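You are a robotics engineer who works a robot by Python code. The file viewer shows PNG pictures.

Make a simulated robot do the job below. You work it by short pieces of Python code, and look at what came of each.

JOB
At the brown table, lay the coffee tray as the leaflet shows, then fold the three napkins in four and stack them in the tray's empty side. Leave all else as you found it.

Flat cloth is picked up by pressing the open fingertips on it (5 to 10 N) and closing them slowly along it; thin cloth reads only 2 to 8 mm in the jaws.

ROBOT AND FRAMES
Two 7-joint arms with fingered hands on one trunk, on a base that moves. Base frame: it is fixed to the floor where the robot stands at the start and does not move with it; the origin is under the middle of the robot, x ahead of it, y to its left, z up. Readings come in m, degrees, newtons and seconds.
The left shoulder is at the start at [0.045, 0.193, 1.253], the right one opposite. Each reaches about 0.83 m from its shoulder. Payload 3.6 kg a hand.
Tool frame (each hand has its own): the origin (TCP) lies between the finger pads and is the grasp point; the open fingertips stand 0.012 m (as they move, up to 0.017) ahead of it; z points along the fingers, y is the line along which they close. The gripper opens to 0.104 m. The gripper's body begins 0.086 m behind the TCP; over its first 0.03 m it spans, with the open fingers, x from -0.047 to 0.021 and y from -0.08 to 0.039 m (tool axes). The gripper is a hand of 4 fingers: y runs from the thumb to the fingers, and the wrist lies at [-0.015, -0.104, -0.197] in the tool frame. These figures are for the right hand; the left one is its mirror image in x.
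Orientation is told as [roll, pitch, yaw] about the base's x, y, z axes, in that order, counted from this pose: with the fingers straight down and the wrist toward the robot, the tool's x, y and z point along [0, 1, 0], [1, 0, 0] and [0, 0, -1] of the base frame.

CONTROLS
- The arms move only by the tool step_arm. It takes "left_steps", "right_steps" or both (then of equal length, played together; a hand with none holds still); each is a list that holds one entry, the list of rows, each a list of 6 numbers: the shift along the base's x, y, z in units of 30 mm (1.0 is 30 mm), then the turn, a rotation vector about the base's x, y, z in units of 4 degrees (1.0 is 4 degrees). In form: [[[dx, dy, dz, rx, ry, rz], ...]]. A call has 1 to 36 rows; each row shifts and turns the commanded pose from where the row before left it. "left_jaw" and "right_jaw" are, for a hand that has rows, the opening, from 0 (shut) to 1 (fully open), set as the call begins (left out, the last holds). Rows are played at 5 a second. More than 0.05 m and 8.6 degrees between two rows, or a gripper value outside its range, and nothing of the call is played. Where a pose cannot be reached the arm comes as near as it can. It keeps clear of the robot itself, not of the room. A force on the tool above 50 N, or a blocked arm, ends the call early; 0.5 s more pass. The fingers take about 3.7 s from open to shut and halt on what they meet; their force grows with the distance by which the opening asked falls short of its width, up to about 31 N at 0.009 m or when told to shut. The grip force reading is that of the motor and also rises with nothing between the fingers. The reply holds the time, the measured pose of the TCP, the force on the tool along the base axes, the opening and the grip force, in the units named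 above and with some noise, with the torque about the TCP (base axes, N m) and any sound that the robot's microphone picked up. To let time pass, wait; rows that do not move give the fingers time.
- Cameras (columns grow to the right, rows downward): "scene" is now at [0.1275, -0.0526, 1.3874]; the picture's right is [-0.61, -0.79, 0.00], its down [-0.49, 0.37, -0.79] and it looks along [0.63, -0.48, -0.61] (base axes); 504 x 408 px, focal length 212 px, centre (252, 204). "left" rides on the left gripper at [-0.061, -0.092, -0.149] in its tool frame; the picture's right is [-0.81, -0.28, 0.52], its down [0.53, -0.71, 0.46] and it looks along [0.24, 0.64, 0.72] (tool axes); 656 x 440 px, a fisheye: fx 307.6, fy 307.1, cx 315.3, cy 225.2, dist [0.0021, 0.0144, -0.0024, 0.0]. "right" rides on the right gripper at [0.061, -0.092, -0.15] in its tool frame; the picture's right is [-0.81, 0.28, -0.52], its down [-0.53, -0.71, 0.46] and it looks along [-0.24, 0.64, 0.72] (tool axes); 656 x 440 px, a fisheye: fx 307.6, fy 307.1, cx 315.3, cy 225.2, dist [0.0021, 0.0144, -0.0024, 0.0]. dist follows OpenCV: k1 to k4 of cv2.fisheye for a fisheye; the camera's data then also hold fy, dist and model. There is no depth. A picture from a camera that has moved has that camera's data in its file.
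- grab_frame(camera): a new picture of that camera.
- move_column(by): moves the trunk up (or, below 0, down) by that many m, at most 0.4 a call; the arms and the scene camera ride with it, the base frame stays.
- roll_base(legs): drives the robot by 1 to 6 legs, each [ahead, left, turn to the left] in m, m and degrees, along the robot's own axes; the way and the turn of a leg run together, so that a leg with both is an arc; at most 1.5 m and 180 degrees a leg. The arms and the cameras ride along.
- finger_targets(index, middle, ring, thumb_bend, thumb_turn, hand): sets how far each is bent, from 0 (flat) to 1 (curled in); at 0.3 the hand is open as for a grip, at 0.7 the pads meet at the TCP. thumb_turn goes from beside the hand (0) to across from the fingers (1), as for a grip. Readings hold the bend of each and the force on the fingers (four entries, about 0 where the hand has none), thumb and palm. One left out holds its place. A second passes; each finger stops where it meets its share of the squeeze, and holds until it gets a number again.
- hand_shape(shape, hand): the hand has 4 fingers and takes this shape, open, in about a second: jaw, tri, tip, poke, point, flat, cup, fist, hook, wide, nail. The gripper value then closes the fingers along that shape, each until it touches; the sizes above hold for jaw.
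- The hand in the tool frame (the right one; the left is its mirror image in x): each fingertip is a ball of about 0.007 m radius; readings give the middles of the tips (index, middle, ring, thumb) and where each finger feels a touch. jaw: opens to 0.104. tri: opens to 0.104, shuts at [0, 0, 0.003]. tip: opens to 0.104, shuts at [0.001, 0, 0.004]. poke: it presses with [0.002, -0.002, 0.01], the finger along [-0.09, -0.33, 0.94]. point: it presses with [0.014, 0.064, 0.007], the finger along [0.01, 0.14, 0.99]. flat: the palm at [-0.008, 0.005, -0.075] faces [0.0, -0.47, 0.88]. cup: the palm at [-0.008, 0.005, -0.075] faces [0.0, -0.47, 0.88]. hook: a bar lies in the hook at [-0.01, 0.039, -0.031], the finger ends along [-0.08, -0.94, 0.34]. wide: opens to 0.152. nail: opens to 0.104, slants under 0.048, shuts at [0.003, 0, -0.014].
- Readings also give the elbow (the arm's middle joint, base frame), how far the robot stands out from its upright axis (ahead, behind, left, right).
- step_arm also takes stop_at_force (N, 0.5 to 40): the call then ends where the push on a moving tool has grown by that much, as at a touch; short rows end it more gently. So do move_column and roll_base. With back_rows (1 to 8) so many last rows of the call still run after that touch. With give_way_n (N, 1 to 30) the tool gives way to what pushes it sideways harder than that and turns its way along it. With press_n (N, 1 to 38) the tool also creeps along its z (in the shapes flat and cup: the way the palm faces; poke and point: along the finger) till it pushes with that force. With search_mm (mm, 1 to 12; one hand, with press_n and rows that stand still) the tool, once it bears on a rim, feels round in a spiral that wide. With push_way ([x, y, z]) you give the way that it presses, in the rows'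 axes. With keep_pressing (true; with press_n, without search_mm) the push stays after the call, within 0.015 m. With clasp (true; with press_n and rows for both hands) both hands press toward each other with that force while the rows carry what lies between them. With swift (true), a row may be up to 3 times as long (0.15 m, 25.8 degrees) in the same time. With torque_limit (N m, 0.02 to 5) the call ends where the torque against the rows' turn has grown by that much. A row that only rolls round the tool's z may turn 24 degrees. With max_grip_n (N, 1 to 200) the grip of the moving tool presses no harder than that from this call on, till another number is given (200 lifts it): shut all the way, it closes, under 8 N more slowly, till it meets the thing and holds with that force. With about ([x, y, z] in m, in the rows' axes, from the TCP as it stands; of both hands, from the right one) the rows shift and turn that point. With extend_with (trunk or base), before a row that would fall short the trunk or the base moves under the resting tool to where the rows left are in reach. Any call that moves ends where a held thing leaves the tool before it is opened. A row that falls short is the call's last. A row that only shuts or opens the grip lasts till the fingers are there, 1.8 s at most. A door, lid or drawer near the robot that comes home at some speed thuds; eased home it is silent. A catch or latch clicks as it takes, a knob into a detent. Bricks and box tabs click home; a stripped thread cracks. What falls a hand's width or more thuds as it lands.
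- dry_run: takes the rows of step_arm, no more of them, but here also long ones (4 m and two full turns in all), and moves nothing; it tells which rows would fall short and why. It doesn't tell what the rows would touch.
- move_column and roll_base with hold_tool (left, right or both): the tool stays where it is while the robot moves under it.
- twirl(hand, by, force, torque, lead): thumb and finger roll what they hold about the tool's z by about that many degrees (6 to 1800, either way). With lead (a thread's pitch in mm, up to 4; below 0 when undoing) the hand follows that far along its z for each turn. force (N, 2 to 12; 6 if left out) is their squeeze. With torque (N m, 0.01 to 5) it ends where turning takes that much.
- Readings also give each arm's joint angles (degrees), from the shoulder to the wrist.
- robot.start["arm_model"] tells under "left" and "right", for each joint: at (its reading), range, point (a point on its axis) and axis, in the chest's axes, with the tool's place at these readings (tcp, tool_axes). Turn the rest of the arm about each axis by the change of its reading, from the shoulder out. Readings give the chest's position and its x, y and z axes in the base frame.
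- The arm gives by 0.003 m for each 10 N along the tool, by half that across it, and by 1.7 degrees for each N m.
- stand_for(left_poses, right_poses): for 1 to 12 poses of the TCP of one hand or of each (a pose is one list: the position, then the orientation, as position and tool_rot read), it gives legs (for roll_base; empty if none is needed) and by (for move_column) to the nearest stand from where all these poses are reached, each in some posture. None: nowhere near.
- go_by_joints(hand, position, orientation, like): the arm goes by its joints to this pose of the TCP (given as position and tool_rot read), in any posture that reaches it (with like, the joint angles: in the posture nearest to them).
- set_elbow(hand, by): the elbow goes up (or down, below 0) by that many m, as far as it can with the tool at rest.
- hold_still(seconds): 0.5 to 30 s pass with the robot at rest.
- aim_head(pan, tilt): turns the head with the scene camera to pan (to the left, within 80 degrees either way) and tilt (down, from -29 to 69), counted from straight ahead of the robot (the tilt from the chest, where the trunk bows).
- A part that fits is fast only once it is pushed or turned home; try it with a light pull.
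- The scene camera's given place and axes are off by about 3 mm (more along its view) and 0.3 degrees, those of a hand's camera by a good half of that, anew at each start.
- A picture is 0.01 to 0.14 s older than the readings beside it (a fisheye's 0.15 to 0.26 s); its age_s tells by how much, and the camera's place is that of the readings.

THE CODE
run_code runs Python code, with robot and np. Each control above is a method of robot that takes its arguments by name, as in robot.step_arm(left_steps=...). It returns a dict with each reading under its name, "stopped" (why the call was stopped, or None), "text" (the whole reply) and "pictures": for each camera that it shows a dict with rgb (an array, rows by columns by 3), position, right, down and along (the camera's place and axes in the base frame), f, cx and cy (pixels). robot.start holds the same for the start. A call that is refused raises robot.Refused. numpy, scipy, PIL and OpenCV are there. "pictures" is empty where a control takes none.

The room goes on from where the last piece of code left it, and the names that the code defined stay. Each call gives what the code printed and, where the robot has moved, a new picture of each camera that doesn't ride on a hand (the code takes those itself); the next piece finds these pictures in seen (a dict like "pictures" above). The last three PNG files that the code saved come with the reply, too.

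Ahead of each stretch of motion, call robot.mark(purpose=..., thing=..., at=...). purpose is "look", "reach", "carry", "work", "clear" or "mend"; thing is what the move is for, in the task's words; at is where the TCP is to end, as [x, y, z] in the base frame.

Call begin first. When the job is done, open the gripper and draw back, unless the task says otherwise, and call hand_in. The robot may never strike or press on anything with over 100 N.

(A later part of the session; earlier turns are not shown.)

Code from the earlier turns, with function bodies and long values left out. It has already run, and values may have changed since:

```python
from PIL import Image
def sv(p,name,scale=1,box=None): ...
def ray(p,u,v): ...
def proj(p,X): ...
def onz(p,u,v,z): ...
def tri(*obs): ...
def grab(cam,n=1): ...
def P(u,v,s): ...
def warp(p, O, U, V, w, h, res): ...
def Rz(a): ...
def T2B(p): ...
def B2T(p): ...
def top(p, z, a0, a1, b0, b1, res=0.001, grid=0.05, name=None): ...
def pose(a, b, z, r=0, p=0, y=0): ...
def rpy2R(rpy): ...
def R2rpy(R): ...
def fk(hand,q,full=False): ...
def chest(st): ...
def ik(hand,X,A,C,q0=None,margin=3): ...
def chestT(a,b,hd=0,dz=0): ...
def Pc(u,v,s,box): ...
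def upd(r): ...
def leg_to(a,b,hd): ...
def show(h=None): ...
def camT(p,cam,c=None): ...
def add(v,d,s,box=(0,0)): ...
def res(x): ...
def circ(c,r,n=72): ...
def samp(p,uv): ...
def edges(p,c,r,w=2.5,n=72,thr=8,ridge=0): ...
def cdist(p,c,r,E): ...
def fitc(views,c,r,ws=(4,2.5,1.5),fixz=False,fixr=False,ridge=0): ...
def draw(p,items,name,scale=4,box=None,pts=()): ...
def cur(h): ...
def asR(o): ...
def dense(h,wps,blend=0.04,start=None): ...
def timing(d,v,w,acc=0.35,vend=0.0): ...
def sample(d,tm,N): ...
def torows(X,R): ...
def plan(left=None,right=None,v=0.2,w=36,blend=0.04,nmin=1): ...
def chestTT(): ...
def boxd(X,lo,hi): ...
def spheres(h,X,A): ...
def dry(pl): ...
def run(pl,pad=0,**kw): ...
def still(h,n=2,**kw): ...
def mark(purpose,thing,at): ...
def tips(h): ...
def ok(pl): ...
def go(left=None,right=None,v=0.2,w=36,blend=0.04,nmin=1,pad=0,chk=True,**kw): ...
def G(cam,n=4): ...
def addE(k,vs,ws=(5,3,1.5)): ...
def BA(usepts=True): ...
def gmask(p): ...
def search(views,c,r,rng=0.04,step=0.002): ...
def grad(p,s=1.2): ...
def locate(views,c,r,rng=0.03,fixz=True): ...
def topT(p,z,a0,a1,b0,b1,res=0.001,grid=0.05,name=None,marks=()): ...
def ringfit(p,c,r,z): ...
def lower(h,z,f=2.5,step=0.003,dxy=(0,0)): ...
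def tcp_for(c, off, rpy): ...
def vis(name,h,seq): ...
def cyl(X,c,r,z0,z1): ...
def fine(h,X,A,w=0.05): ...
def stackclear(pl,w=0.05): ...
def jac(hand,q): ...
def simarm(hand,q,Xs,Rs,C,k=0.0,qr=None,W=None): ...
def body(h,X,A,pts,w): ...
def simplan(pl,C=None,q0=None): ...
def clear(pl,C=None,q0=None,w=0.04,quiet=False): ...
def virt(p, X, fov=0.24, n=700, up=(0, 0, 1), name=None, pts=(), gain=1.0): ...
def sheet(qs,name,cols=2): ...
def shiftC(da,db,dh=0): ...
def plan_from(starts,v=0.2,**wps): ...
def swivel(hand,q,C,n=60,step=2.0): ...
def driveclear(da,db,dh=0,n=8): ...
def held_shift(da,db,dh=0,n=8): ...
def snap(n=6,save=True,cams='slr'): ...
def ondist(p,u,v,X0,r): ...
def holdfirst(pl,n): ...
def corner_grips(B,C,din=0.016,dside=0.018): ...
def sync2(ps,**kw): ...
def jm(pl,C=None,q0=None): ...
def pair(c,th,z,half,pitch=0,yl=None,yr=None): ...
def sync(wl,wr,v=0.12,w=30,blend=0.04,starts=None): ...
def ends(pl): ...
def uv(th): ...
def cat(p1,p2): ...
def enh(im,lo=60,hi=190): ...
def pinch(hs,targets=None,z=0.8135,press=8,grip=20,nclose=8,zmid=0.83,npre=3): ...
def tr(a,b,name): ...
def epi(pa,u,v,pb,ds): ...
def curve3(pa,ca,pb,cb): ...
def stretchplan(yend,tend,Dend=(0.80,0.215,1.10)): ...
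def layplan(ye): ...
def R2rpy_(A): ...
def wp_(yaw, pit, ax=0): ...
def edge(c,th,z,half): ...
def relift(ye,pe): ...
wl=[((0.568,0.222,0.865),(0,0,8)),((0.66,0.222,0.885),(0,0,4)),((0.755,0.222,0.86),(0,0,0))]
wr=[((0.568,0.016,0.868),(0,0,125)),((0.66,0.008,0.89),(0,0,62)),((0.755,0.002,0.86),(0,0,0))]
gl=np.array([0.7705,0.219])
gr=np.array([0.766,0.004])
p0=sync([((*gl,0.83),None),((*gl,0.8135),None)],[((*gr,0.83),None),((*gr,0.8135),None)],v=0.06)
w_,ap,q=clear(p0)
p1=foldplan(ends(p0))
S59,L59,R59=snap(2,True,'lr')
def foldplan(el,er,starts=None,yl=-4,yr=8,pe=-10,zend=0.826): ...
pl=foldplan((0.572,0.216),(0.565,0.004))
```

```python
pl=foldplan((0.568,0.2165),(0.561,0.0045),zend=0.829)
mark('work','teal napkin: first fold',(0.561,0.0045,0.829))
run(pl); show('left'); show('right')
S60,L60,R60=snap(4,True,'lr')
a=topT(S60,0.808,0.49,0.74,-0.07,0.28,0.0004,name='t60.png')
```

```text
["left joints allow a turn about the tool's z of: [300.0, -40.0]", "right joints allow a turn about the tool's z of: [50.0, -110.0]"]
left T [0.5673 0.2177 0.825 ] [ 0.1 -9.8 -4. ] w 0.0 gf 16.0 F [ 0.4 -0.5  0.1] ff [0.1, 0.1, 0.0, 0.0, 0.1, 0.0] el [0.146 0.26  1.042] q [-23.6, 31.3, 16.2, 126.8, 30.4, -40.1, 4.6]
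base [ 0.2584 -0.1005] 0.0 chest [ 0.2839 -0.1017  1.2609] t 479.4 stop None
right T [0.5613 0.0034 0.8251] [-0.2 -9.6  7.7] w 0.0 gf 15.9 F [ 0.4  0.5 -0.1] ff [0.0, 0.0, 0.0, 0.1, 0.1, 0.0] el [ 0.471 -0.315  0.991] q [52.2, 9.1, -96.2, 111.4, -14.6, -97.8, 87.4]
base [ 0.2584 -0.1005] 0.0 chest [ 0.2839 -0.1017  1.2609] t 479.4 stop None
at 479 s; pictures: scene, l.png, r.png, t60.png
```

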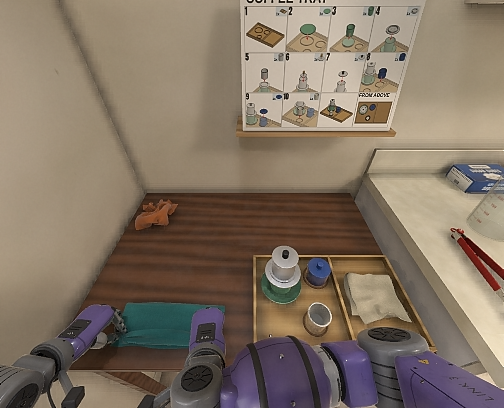

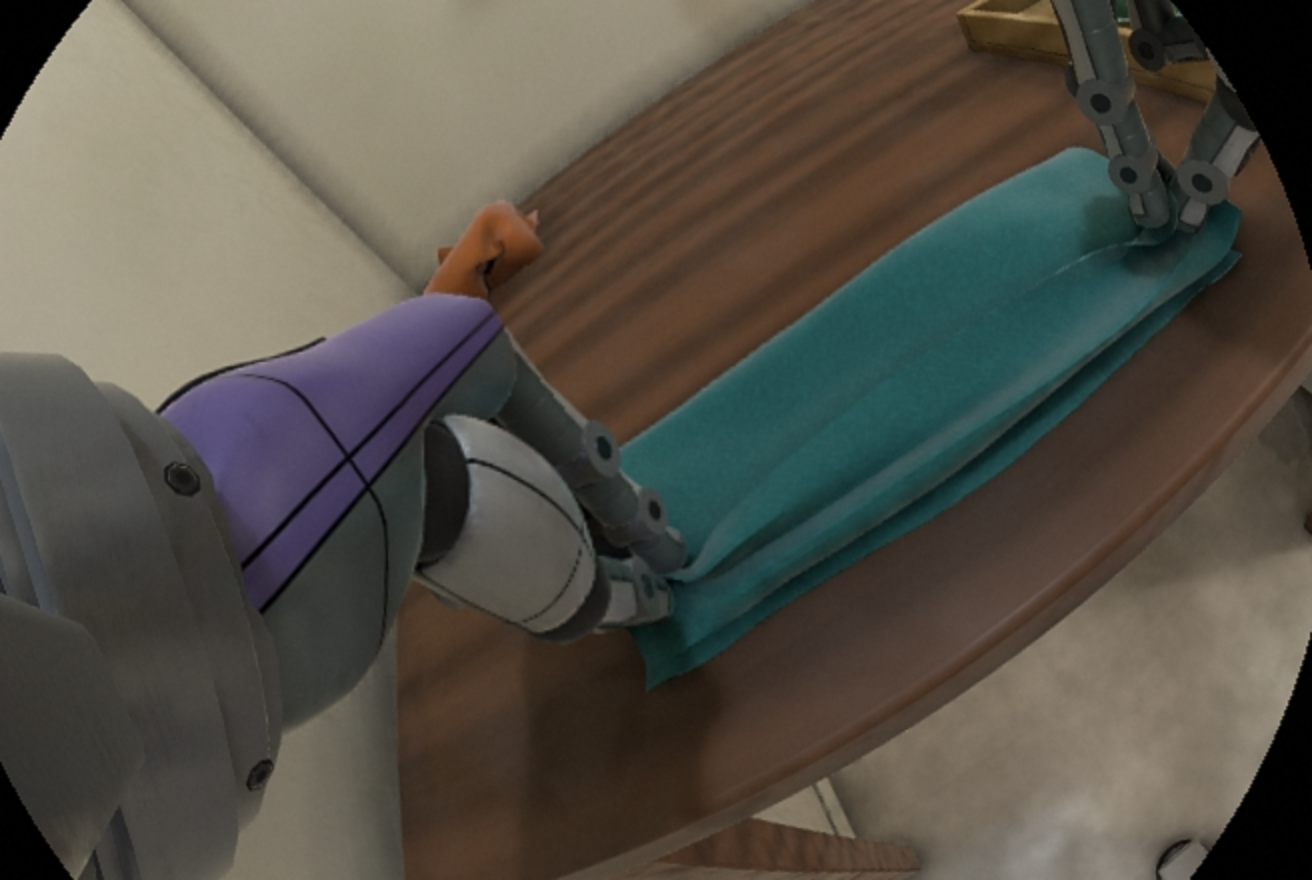

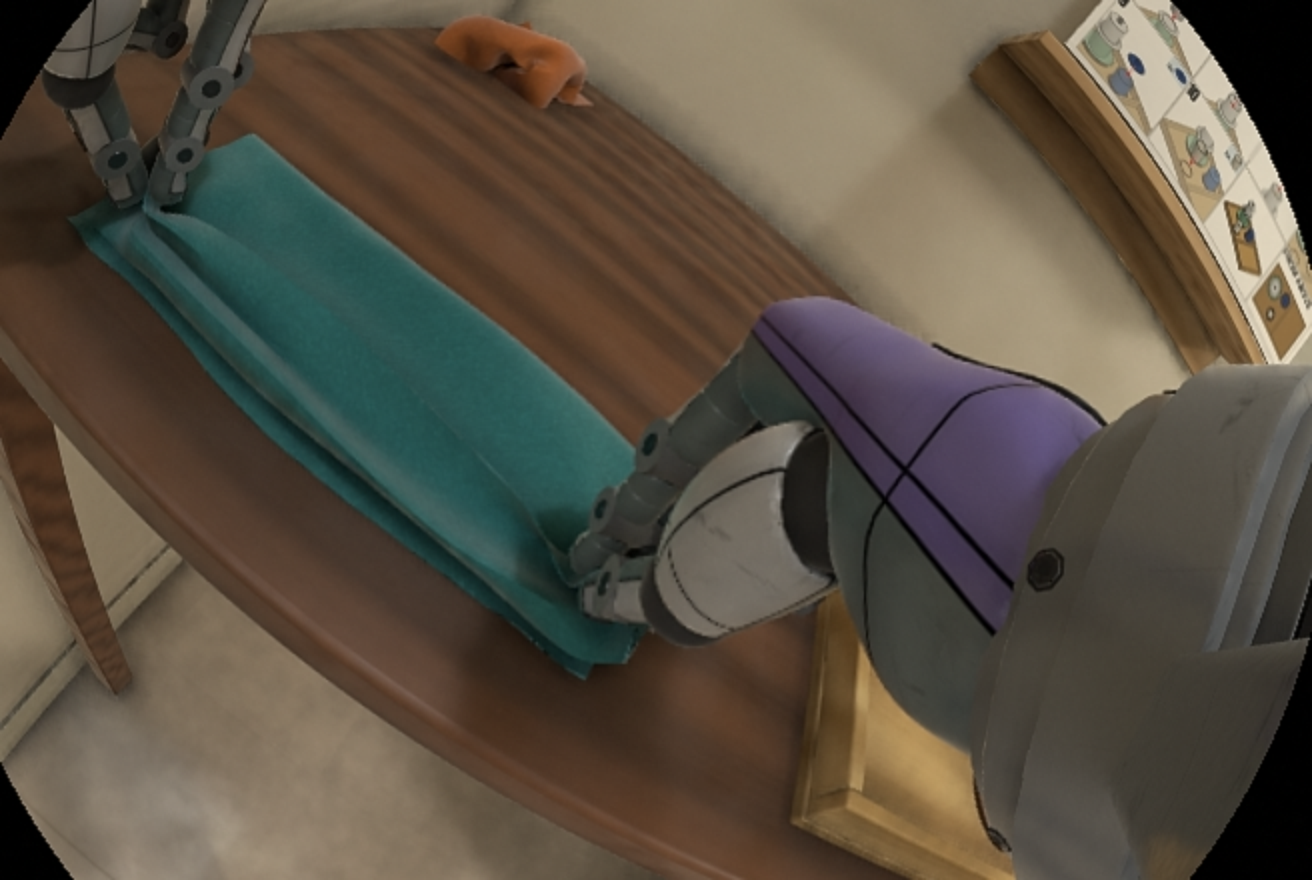

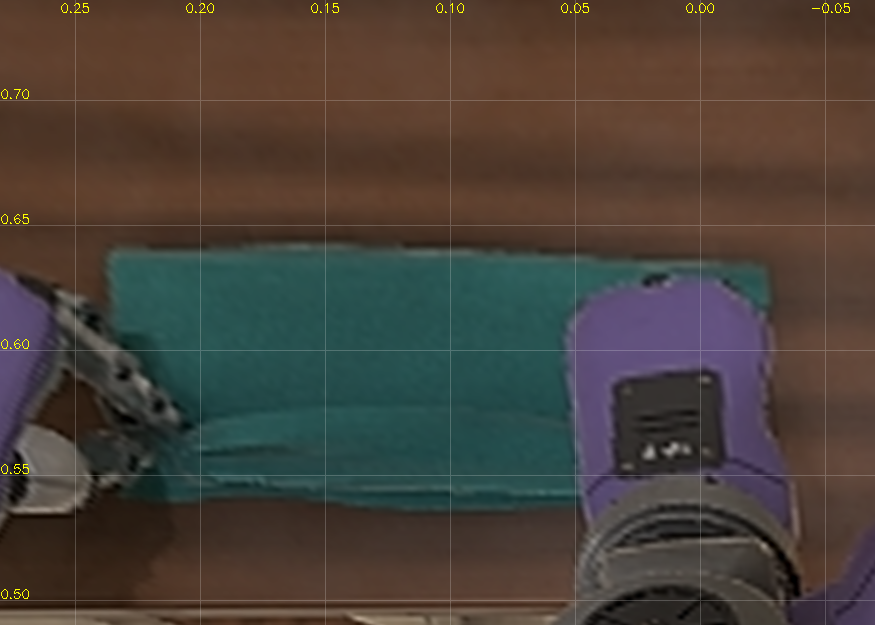

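```python
half=0.1055; th=-20; n,e=uv(th); c=np.array([0.725,0.06])
pl=sync2([pair((0.615,0.10),-2,0.895,half,-12,-2,6),pair((0.685,0.078),-10,0.985,half,-25,2,3),pair(c+n*0.02,th,1.075,half,-45,0,0)],v=0.13)
w_,ap,q=clear(pl); print(jm(pl),ok(pl))
def laydown(starts=None):
    return sync2([pair(c+n*0.0,th,1.04,half,-40,0,0), pair(c-n*0.06,th,1.0,half,-28,-2,-2), pair(c-n*0.145,th,0.905,half,-8,-5,-5), pair(c-n*0.125,th,0.88,half,-3,-5,-5), pair(c-n*0.07,th,0.855,half,0,-8,-8)],v=0.11,starts=starts)
p2=laydown(ends(pl)); clear(p2,q0=q); print(jm(p2,q0=q),ok(cat(pl,p2)))
```

```text
left 15 rows; near: {} jmargin 8 (j4 row 9) end el [0.34 0.22 0.97] q [ 20.  25.   4. 132.  10. -51.  17.]
right 15 rows; near: {} jmargin 5 (j6 row 14) end el [ 0.56 -0.34  1.09] q [  76.   13.  -88.  127.  -26. -110.   78.]
arms apart 0.035 (9, 'hand', 'hand')
{'left': 8.0, 'right': 5.0} True
left 17 rows; near: {'lwall': (0.022, 13, 'fore')} jmargin 7 (j4 row 7) end el [0.32 0.29 1.01] q [ 15.  39.  -4. 114.  33. -67.  11.]
right 17 rows; near: {} jmargin -6 (j6 row 9) end el [ 0.48 -0.3   1.  ] q [  52.    6.  -77.  107.   -3. -105.   83.]
arms apart 0.032 (17, 'hand', 'hand')
{'left': 7.0, 'right': -6.0} True
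at 479 s; pictures: scene
```

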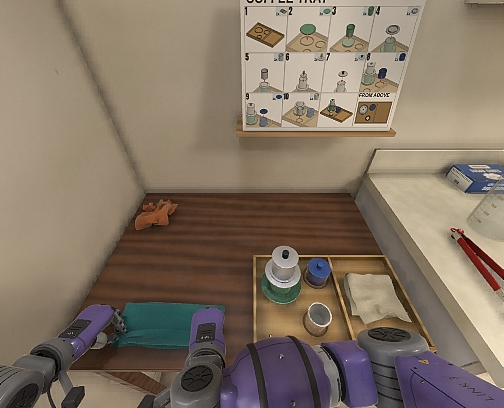

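```python
pl=sync2([pair((0.615,0.10),-2,0.895,half,-12,-2,8),pair((0.685,0.078),-10,0.985,half,-25,2,8),pair(c+n*0.02,th,1.075,half,-45,0,5)],v=0.13)
w_,ap,q=clear(pl)
if ok(pl) and min(w_,ap)>0.02:
    mark('mend','teal napkin: first fold',pl['right'][0][-1])
    run(pl,pad=3); show('left'); show('right')
    S61,L61,R61=snap(3,True,'s')
```

```text
left 15 rows; near: {} jmargin 8 (j4 row 9) end el [0.34 0.22 0.97] q [ 20.  25.   4. 132.  10. -51.  17.]
right 15 rows; near: {} jmargin 10 (j6 row 13) end el [ 0.56 -0.36  1.09] q [  75.   17.  -87.  129.  -25. -104.   78.]
arms apart 0.048 (6, 'hand', 'hand')
['left_mean force: [0.2, -0.07, -0.07]', 'right_mean force: [0.34, -0.08, -0.43]', "left joints allow a turn about the tool's z of: [280.0, -40.0]", "right joints allow a turn about the tool's z of: [70.0, -120.0]"]
left T [0.7802 0.1525 1.0754] [  0.1 -45.1  -0.3] w 0.0 gf 15.7 F [ 0.2 -0.1 -0.1] ff [0.0, 0.0, 0.1, 0.0, 0.1, 0.0] el [0.337 0.225 0.973] q [20.0, 25.1, 4.3, 132.1, 10.7, -50.7, 17.3]
base [ 0.2584 -0.1005] 0.0 chest [ 0.2841 -0.1018  1.2609] t 483.1 stop None
right T [ 0.7072 -0.0454  1.0756] [  0.1 -45.3   4.9] w 0.0 gf 16.3 F [ 0.3  0.  -0.5] ff [0.0, 0.0, 0.1, 0.1, 0.0, 0.0] el [ 0.561 -0.356  1.088] q [76.0, 16.7, -88.1, 129.2, -25.3, -104.7, 78.3]
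base [ 0.2584 -0.1005] 0.0 chest [ 0.2841 -0.1018  1.2609] t 483.1 stop None
at 484 s; pictures: scene, s.png
```

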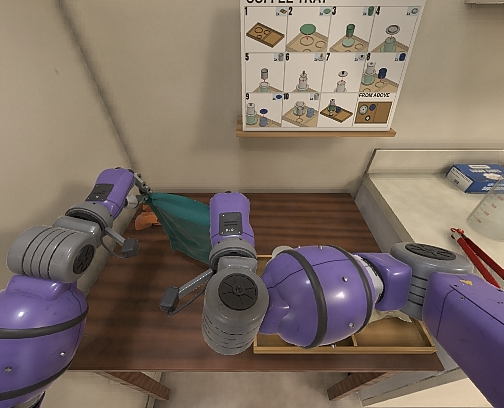

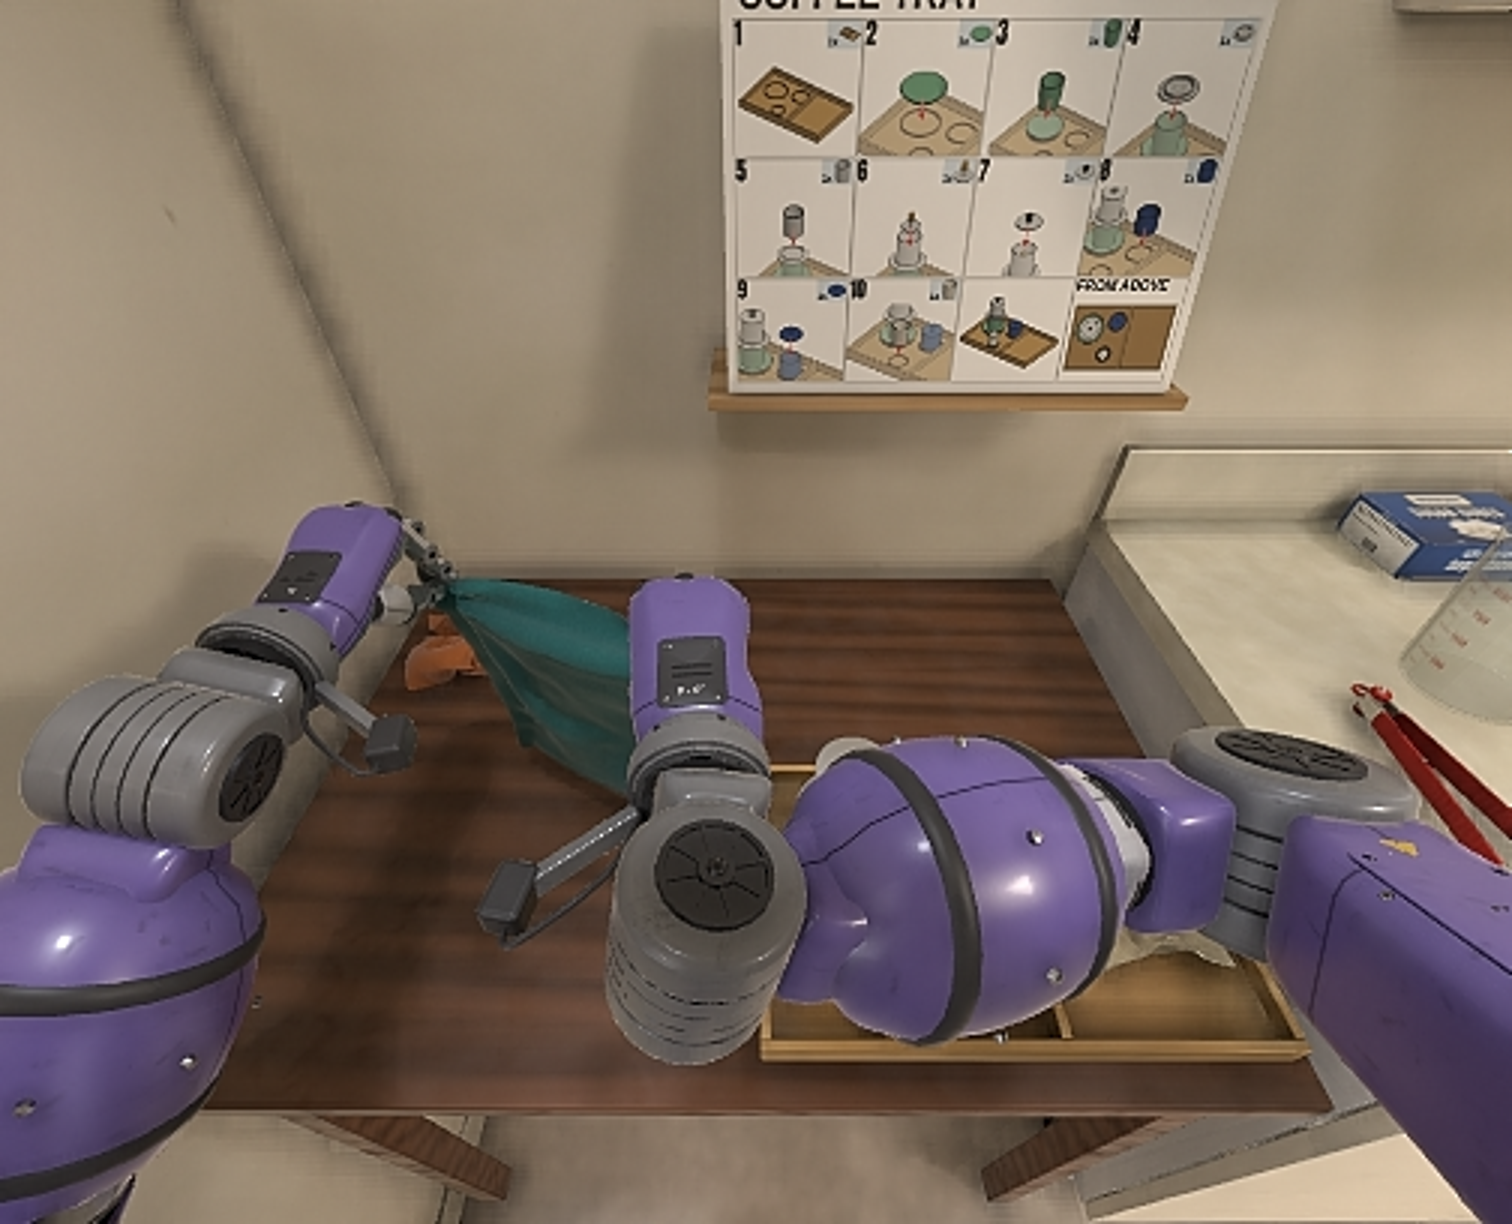

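```python
def laydown(starts=None,yr=10):
    return sync2([pair(c+n*0.005,th,1.04,half,-40,0,yr), pair(c-n*0.06,th,1.0,half,-26,-2,yr), pair(c-n*0.145,th,0.905,half,-6,-5,yr), pair(c-n*0.125,th,0.88,half,-2,-5,yr-4), pair(c-n*0.07,th,0.855,half,0,-8,-3)],v=0.11,starts=starts)
p2=laydown(); w_,ap,q=clear(p2); print(jm(p2))
if ok(p2) and min(w_,ap)>0.015:
    mark('work','teal napkin: first fold',p2['right'][0][-1])
    run(p2); show('left'); show('right')
    S62,L62,R62=snap(4,False)
    a=topT(L62,0.805,0.53,0.85,-0.12,0.25,0.0005); b=topT(R62,0.805,0.53,0.85,-0.12,0.25,0.0005)
    Image.fromarray(np.hstack([a,b])).save('t62.png')
    Image.fromarray(np.hstack([L62['rgb'],R62['rgb']])).save('lr62.png')
```

```text
left 17 rows; near: {'lwall': (0.023, 12, 'fore')} jmargin 7 (j4 row 7) end el [0.32 0.28 1.01] q [ 15.  38.  -4. 114.  33. -67.  11.]
right 17 rows; near: {} jmargin 4 (j6 row 10) end el [ 0.5  -0.31  1.01] q [  56.    8.  -81.  108.    1. -102.   83.]
arms apart 0.042 (17, 'hand', 'hand')
{'left': 7.0, 'right': 4.0}
["left joints allow a turn about the tool's z of: [200.0, -60.0]", "right joints allow a turn about the tool's z of: [20.0, -250.0]"]
left T [0.696  0.1827 0.8544] [ 0.2  0.1 -8. ] w 0.0 gf 16.7 F [-0.1 -0.1 -0.1] ff [0.0, 0.1, 0.0, 0.0, 0.1, 0.0] el [0.318 0.282 1.006] q [15.6, 38.0, -3.7, 114.2, 32.2, -67.2, 10.4]
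base [ 0.2584 -0.1005] 0.0 chest [ 0.2838 -0.1018  1.2612] t 488.1 stop None
right T [ 0.6234 -0.0158  0.8541] [-0.1  0.4 -2.8] w 0.0 gf 16.3 F [ 0.3  0.  -0.1] ff [0.0, 0.0, 0.0, 0.0, 0.0, 0.0] el [ 0.495 -0.31   1.008] q [56.1, 8.2, -80.7, 107.9, 1.7, -101.7, 83.2]
base [ 0.2584 -0.1005] 0.0 chest [ 0.2838 -0.1018  1.2612] t 488.1 stop None
at 488 s; pictures: scene, t62.png, lr62.png
```

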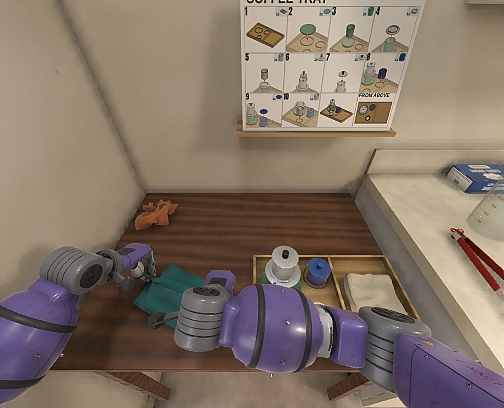

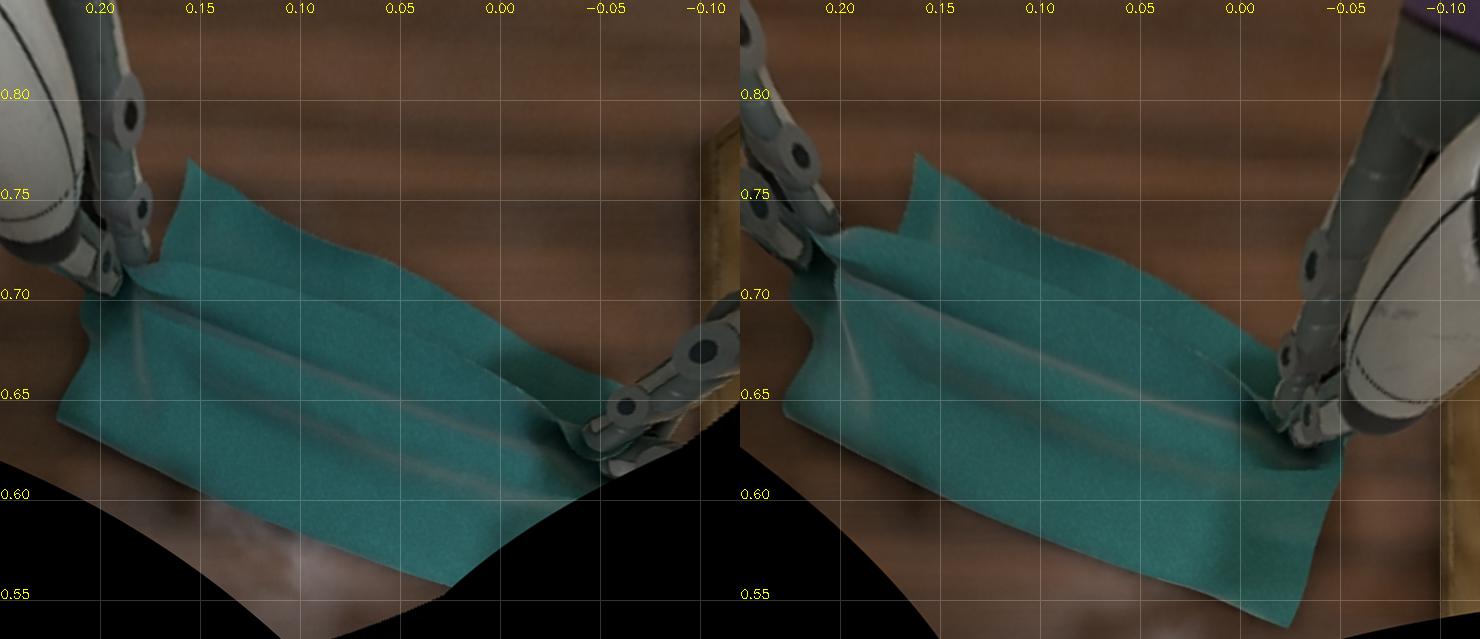

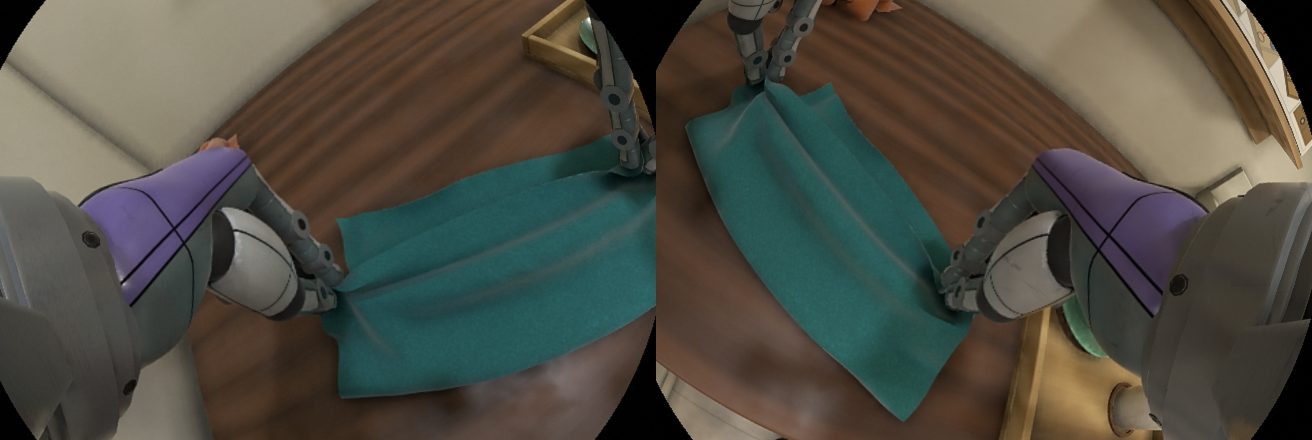

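```python
gl=np.array([0.7455,0.1465]); gr=np.array([0.653,-0.0432])
l0=cur('left')[0]; r0=cur('right')[0]
wl=[((*(l0[:2]*0.35+gl*0.65),0.84),(0,5,-15)),((*gl,0.823),(0,8,-18))]
wr=[((*(r0[:2]*0.35+gr*0.65),0.84),(0,5,-9)),((*gr,0.823),(0,8,-12))]
pl=sync(wl,wr,v=0.06,blend=0.02); w_,ap,q=clear(pl); print(jm(pl))
if ok(pl) and min(w_,ap)>0.008:
    mark('work','teal napkin: first fold',(*gr,0.823))
    run(pl); show('left'); show('right')
    S63,L63,R63=snap(4,False)
    a=topT(L63,0.808,0.53,0.85,-0.12,0.25,0.0005); b=topT(R63,0.808,0.53,0.85,-0.12,0.25,0.0005)
    Image.fromarray(np.hstack([a,b])).save('t63.png')
    Image.fromarray(np.hstack([L63['rgb'],R63['rgb']])).save('lr63.png')
```

```text
left 8 rows; near: {} jmargin 30 (j4 row 0) end el [0.4  0.25 1.01] q [ 34.  33. -17.  96.  36. -71.  -0.]
right 8 rows; near: {'set': (0.029, 8, 'fing'), 'tray': (0.01, 8, 'fing')} jmargin 13 (j6 row 0) end el [ 0.49 -0.32  1.01] q [ 55.  10. -74.  99.   8. -98.  84.]
arms apart 0.038 (8, 'hand', 'hand')
{'left': 30.0, 'right': 13.0}
["left joints allow a turn about the tool's z of: [100.0, -50.0]", "right joints allow a turn about the tool's z of: [100.0, -200.0]"]
left T [0.7448 0.1467 0.8236] [  0.1   7.8 -18. ] w 0.0 gf 16.2 F [ 0.3 -0.4  0. ] ff [0.0, 0.0, 0.0, 0.1, 0.1, 0.1] el [0.397 0.255 1.005] q [33.6, 33.3, -16.7, 96.3, 36.3, -71.0, -0.3]
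base [ 0.2584 -0.1004] 0.0 chest [ 0.2837 -0.1016  1.2612] t 490.3 stop None
right T [ 0.6522 -0.0429  0.824 ] [  0.   8. -12.] w 0.0 gf 15.9 F [0.2 0.1 0.1] ff [0.0, 0.1, 0.1, 0.0, 0.0, 0.0] el [ 0.492 -0.318  1.006] q [54.5, 9.4, -73.0, 99.7, 7.8, -98.3, 83.8]
base [ 0.2584 -0.1004] 0.0 chest [ 0.2837 -0.1016  1.2612] t 490.3 stop None
at 490 s; pictures: scene, t63.png, lr63.png
```

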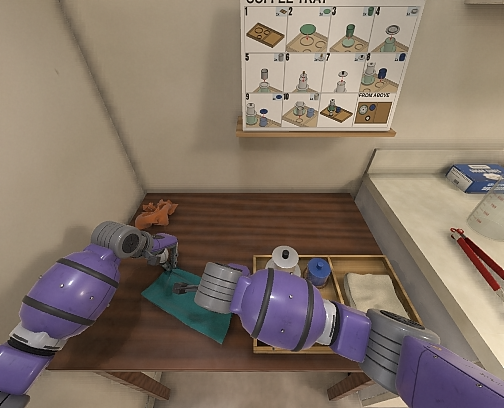

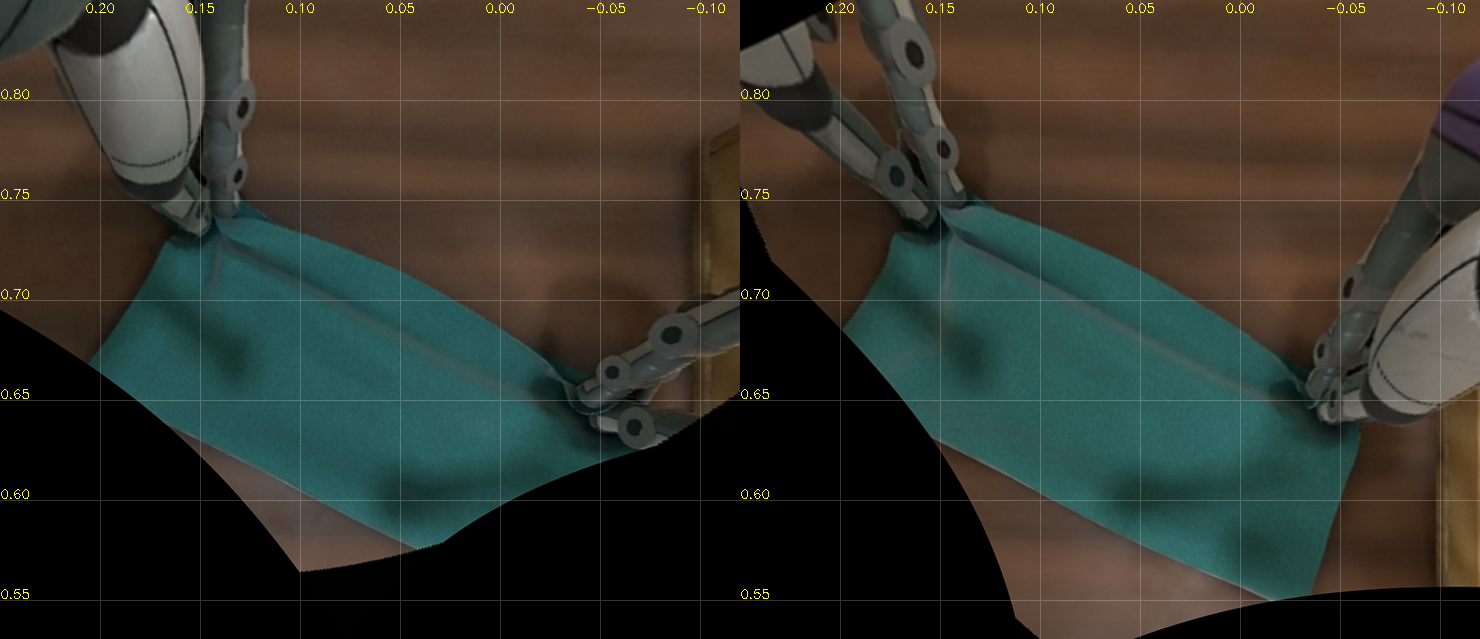

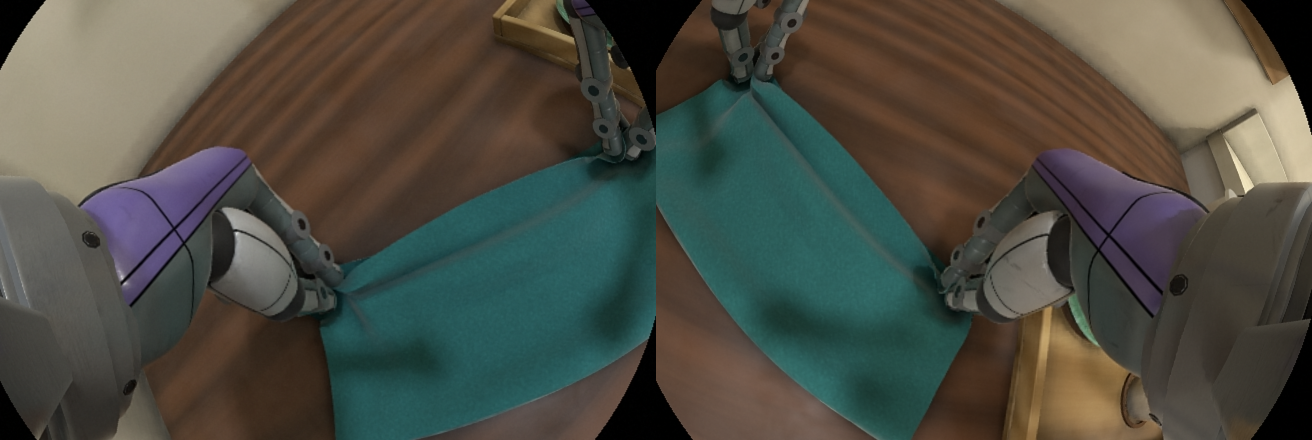

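```python
wl=[((0.747,0.148,0.862),(0,4,-16)),((0.63,0.205,0.875),(0,0,2)),((0.55,0.215,0.855),(0,0,12)),((0.53,0.215,0.845),(0,0,14))]
wr=[((0.654,-0.042,0.862),(0,4,-8)),((0.665,-0.01,0.88),(0,0,15)),((0.685,0.08,0.88),(0,0,42)),((0.70,0.168,0.858),(0,0,63))]
pl=holdfirst(sync(wl,wr,v=0.12,w=40),3); w_,ap,q=clear(pl); print(jm(pl))
if ok(pl) and min(w_,ap)>0.005:
    mark('reach','teal napkin: left end for the second fold',(0.70,0.168,0.858))
    run(pl,left_jaw=0.28,right_jaw=0.28); show('left'); show('right')
    S64,L64,R64=snap(4,False)
    a=topT(L64,0.808,0.51,0.83,-0.11,0.26,0.0005); b=topT(R64,0.808,0.51,0.83,-0.11,0.26,0.0005)
    Image.fromarray(np.hstack([a,b])).save('t64.png')
    Image.fromarray(np.hstack([L64['rgb'],R64['rgb']])).save('lr64.png')
```

```text
left 20 rows; near: {'lwall': (0.028, 10, 'fore')} jmargin 6 (j4 row 20) end el [0.14 0.24 1.04] q [-24.  28.  16. 138.  15. -63.  28.]
right 20 rows; near: {'set': (0.03, 3, 'fing'), 'tray': (0.011, 0, 'fing')} jmargin 10 (j2 row 20) end el [ 0.55 -0.2   1.09] q [ 75. -13. -83.  59.  48. -49.  11.]
arms apart 0.037 (8, 'hand', 'hand')
{'left': 6.0, 'right': 10.0}
["left joints allow a turn about the tool's z of: [220.0, -50.0]", "right joints allow a turn about the tool's z of: [50.0, -30.0]"]
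left T [0.5298 0.2149 0.8444] [-0.3  0.1 14. ] w 0.0304 gf 0.0 F [ 0.3 -0.1  0. ] ff [0.0, 0.0, 0.1, 0.0, 0.0, 0.1] el [0.137 0.236 1.031] q [-23.4, 26.1, 16.7, 138.0, 15.6, -63.2, 25.7]
base [ 0.2584 -0.1005] 0.0 chest [ 0.284  -0.1017  1.2608] t 495.4 stop None
right T [0.7006 0.1674 0.8571] [-0.2 -0.1 63.1] w 0.0287 gf 0.1 F [ 0.3 -0.2 -0.1] ff [0.0, 0.1, 0.0, 0.0, 0.0, 0.0] el [ 0.559 -0.197  1.102] q [77.8, -12.7, -86.4, 59.4, 50.1, -47.2, 13.5]
base [ 0.2584 -0.1005] 0.0 chest [ 0.284  -0.1017  1.2608] t 495.4 stop None
at 495 s; pictures: scene, t64.png, lr64.png
```

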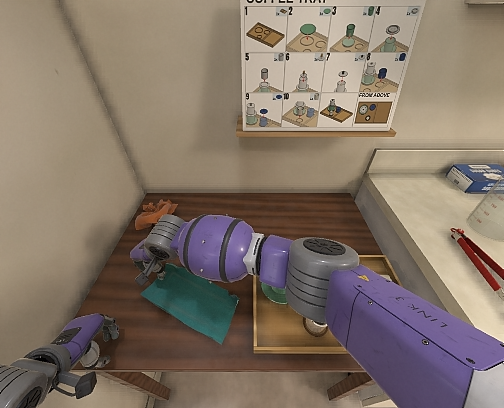

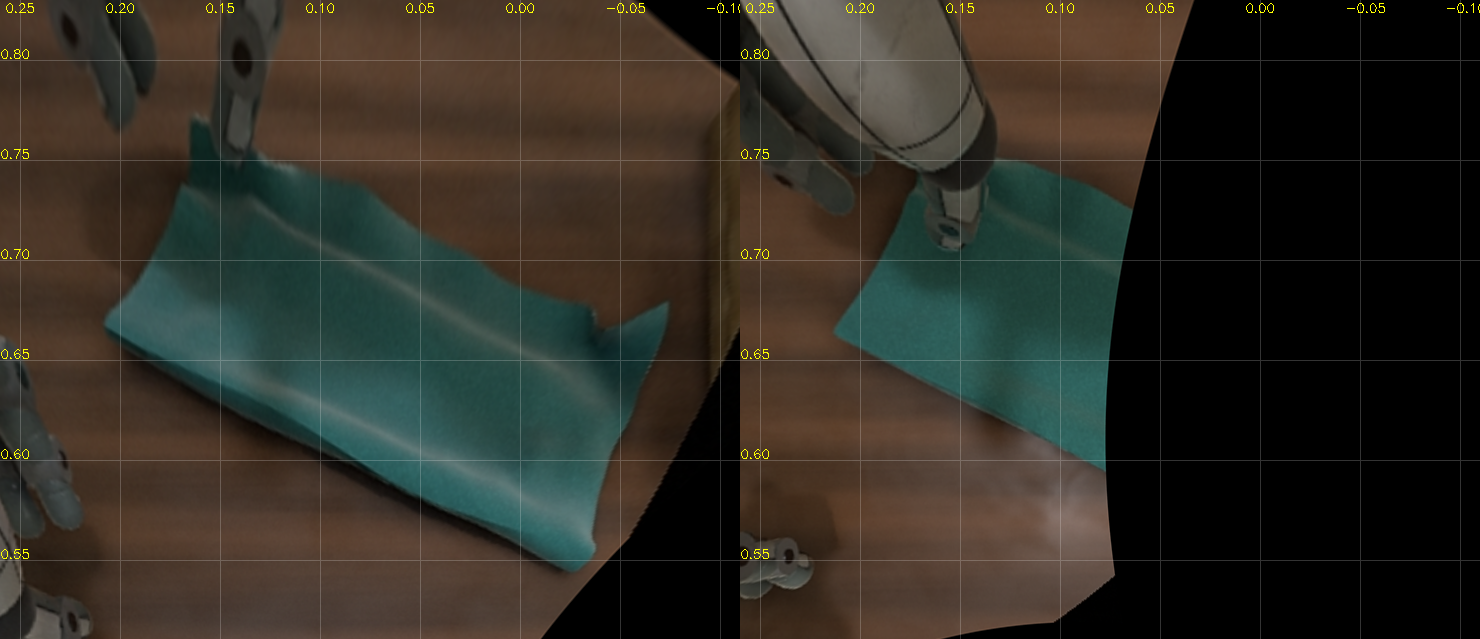

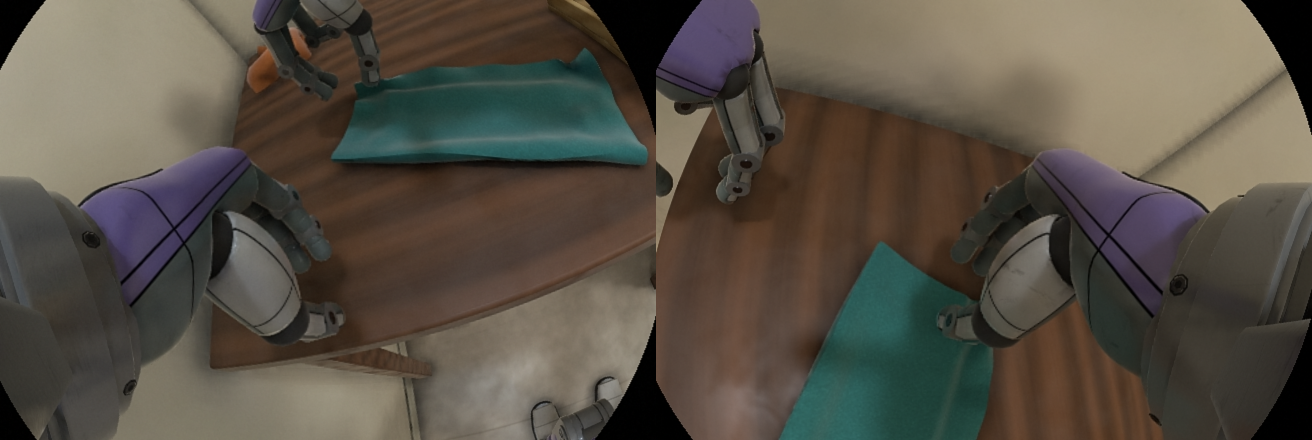

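```python
n3,_=uv(66); e3=n3
g=np.array([0.710,0.184])-e3*0.018; print(g)
pl=sync(None,[((*g,0.832),(0,0,66)),((*g,0.8175),(0,0,66))],v=0.06,blend=0.01); clear(pl); print(ok(pl))
mark('reach','teal napkin: left end for the second fold',(*g,0.815))
run(pl,right_jaw=0.32)
still('right',3,press_n=6); print(tips('right').round(3))
still('right',8,press_n=6,max_grip_n=10,right_jaw=0); show('right'); print(((tips('right')-cur('right')[0])@cur('right')[1]).round(4))
S65,L65,R65=snap(3,False)
va=virt(L65,(*g,0.815),0.16,800,gain=1.4); vb=virt(R65,(*g,0.815),0.16,800,gain=1.4)
Image.fromarray(np.hstack([va['show'],vb['show']])).save('v65.png')
topT(L65,0.81,0.51,0.83,-0.11,0.26,0.0005,name='t65.png')
```

```text
[0.7027 0.1676]
right 5 rows; near: {} jmargin 7 (j2 row 5) end el [ 0.55 -0.18  1.09] q [ 75. -16. -87.  49.  55. -41.   2.]
True
["right joints allow a turn about the tool's z of: [50.0, -10.0]"]
['left_mean force: [0.45, -0.02, 0.08]', 'right_mean force: [0.3, -0.24, 0.91]', "right joints allow a turn about the tool's z of: [40.0, -10.0]"] None
[[0.704 0.193 0.808]
 [0.72  0.186 0.808]
 [0.723 0.151 0.868]
 [0.693 0.145 0.809]]
['left_mean force: [0.31, 0.09, 0.08]', 'right_mean force: [-0.84, 0.19, 6.32]', "right joints allow a turn about the tool's z of: [40.0, -10.0]"] None
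right T [0.7021 0.1688 0.8135] [ 0.2 -0.1 66. ] w 0.0 gf 9.9 F [-0.9 -0.1  6.3] ff [0.1, 0.0, 0.0, 0.0, 0.0, 0.0] el [ 0.542 -0.179  1.088] q [73.9, -16.3, -86.5, 47.6, 55.4, -40.4, 0.9]
base [ 0.2584 -0.1005] 0.0 chest [ 0.2835 -0.102   1.2609] t 501.1 stop None
[[ 0.0104  0.0011  0.0038]
 [-0.0078  0.0041  0.0053]
 [-0.0249 -0.0038 -0.0661]
 [-0.0009 -0.0096  0.0045]]
at 501 s; pictures: scene, v65.png, t65.png
```

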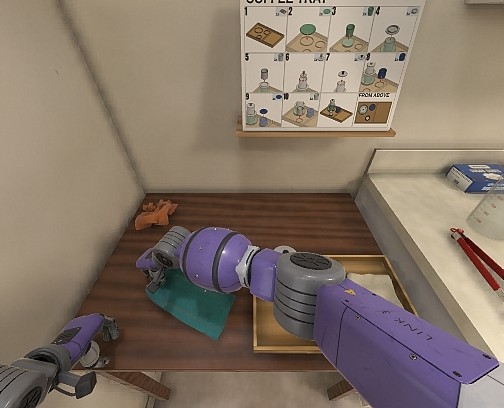

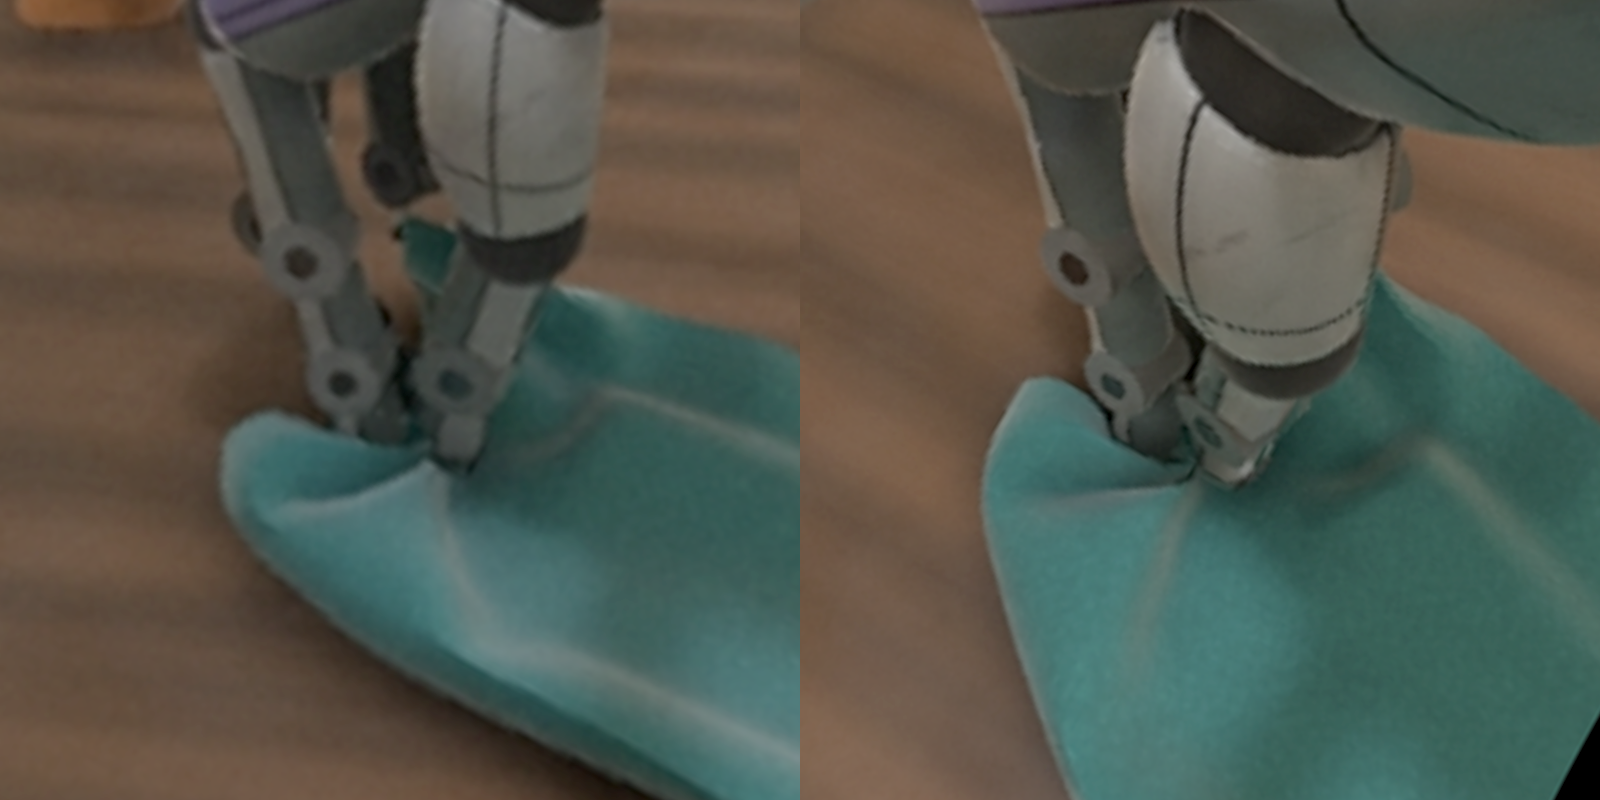

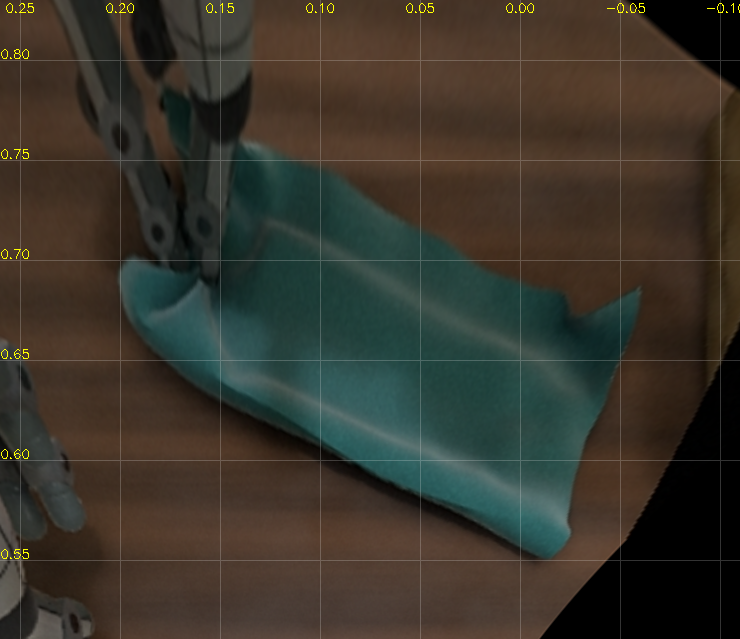

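```python
g0=cur('right')[0][:2]
def fold2(g0,e3,yaw,send,pe=-12,starts=None):
    wr=[((*(g0-e3*s*send/0.205),z),(0,pe*p,yaw)) for s,z,p in [(0.018,0.855,0),(0.06,0.886,0.2),(0.105,0.893,0.5),(0.155,0.877,0.8),(0.19,0.853,1),(0.205,0.835,1)]]
    return sync(None,wr,v=0.09,blend=0.03,starts=starts)
pl=fold2(g0,e3,66,0.19); w_,ap,q=clear(pl); print(jm(pl))
if ok(pl) and min(w_,ap)>0.005:
    mark('work','teal napkin: second fold',pl['right'][0][-1])
    run(pl); show('right')
    S66,L66,R66=snap(4,True,'lr')
    a=topT(L66,0.815,0.51,0.79,-0.11,0.19,0.0004); b=topT(S66,0.815,0.51,0.79,-0.11,0.19,0.0004)
    Image.fromarray(np.hstack([a,b])).save('t66.png')
```

```text
right 16 rows; near: {} jmargin 7 (j2 row 0) end el [ 0.51 -0.42  1.05] q [ 64.  29. -86. 107.  30. -38.  22.]
{'right': 7.0}
["right joints allow a turn about the tool's z of: [110.0, -20.0]"]
right T [ 0.6257 -0.0059  0.8326] [  0.  -11.8  66. ] w 0.0 gf 10.7 F [ 0.2 -0.   0. ] ff [0.0, 0.0, 0.0, 0.1, 0.1, 0.0] el [ 0.505 -0.418  1.048] q [63.0, 28.5, -85.0, 107.1, 31.0, -38.1, 20.6]
base [ 0.2584 -0.1005] 0.0 chest [ 0.2841 -0.1019  1.2605] t 504.7 stop None
at 505 s; pictures: scene, l.png, r.png, t66.png
```

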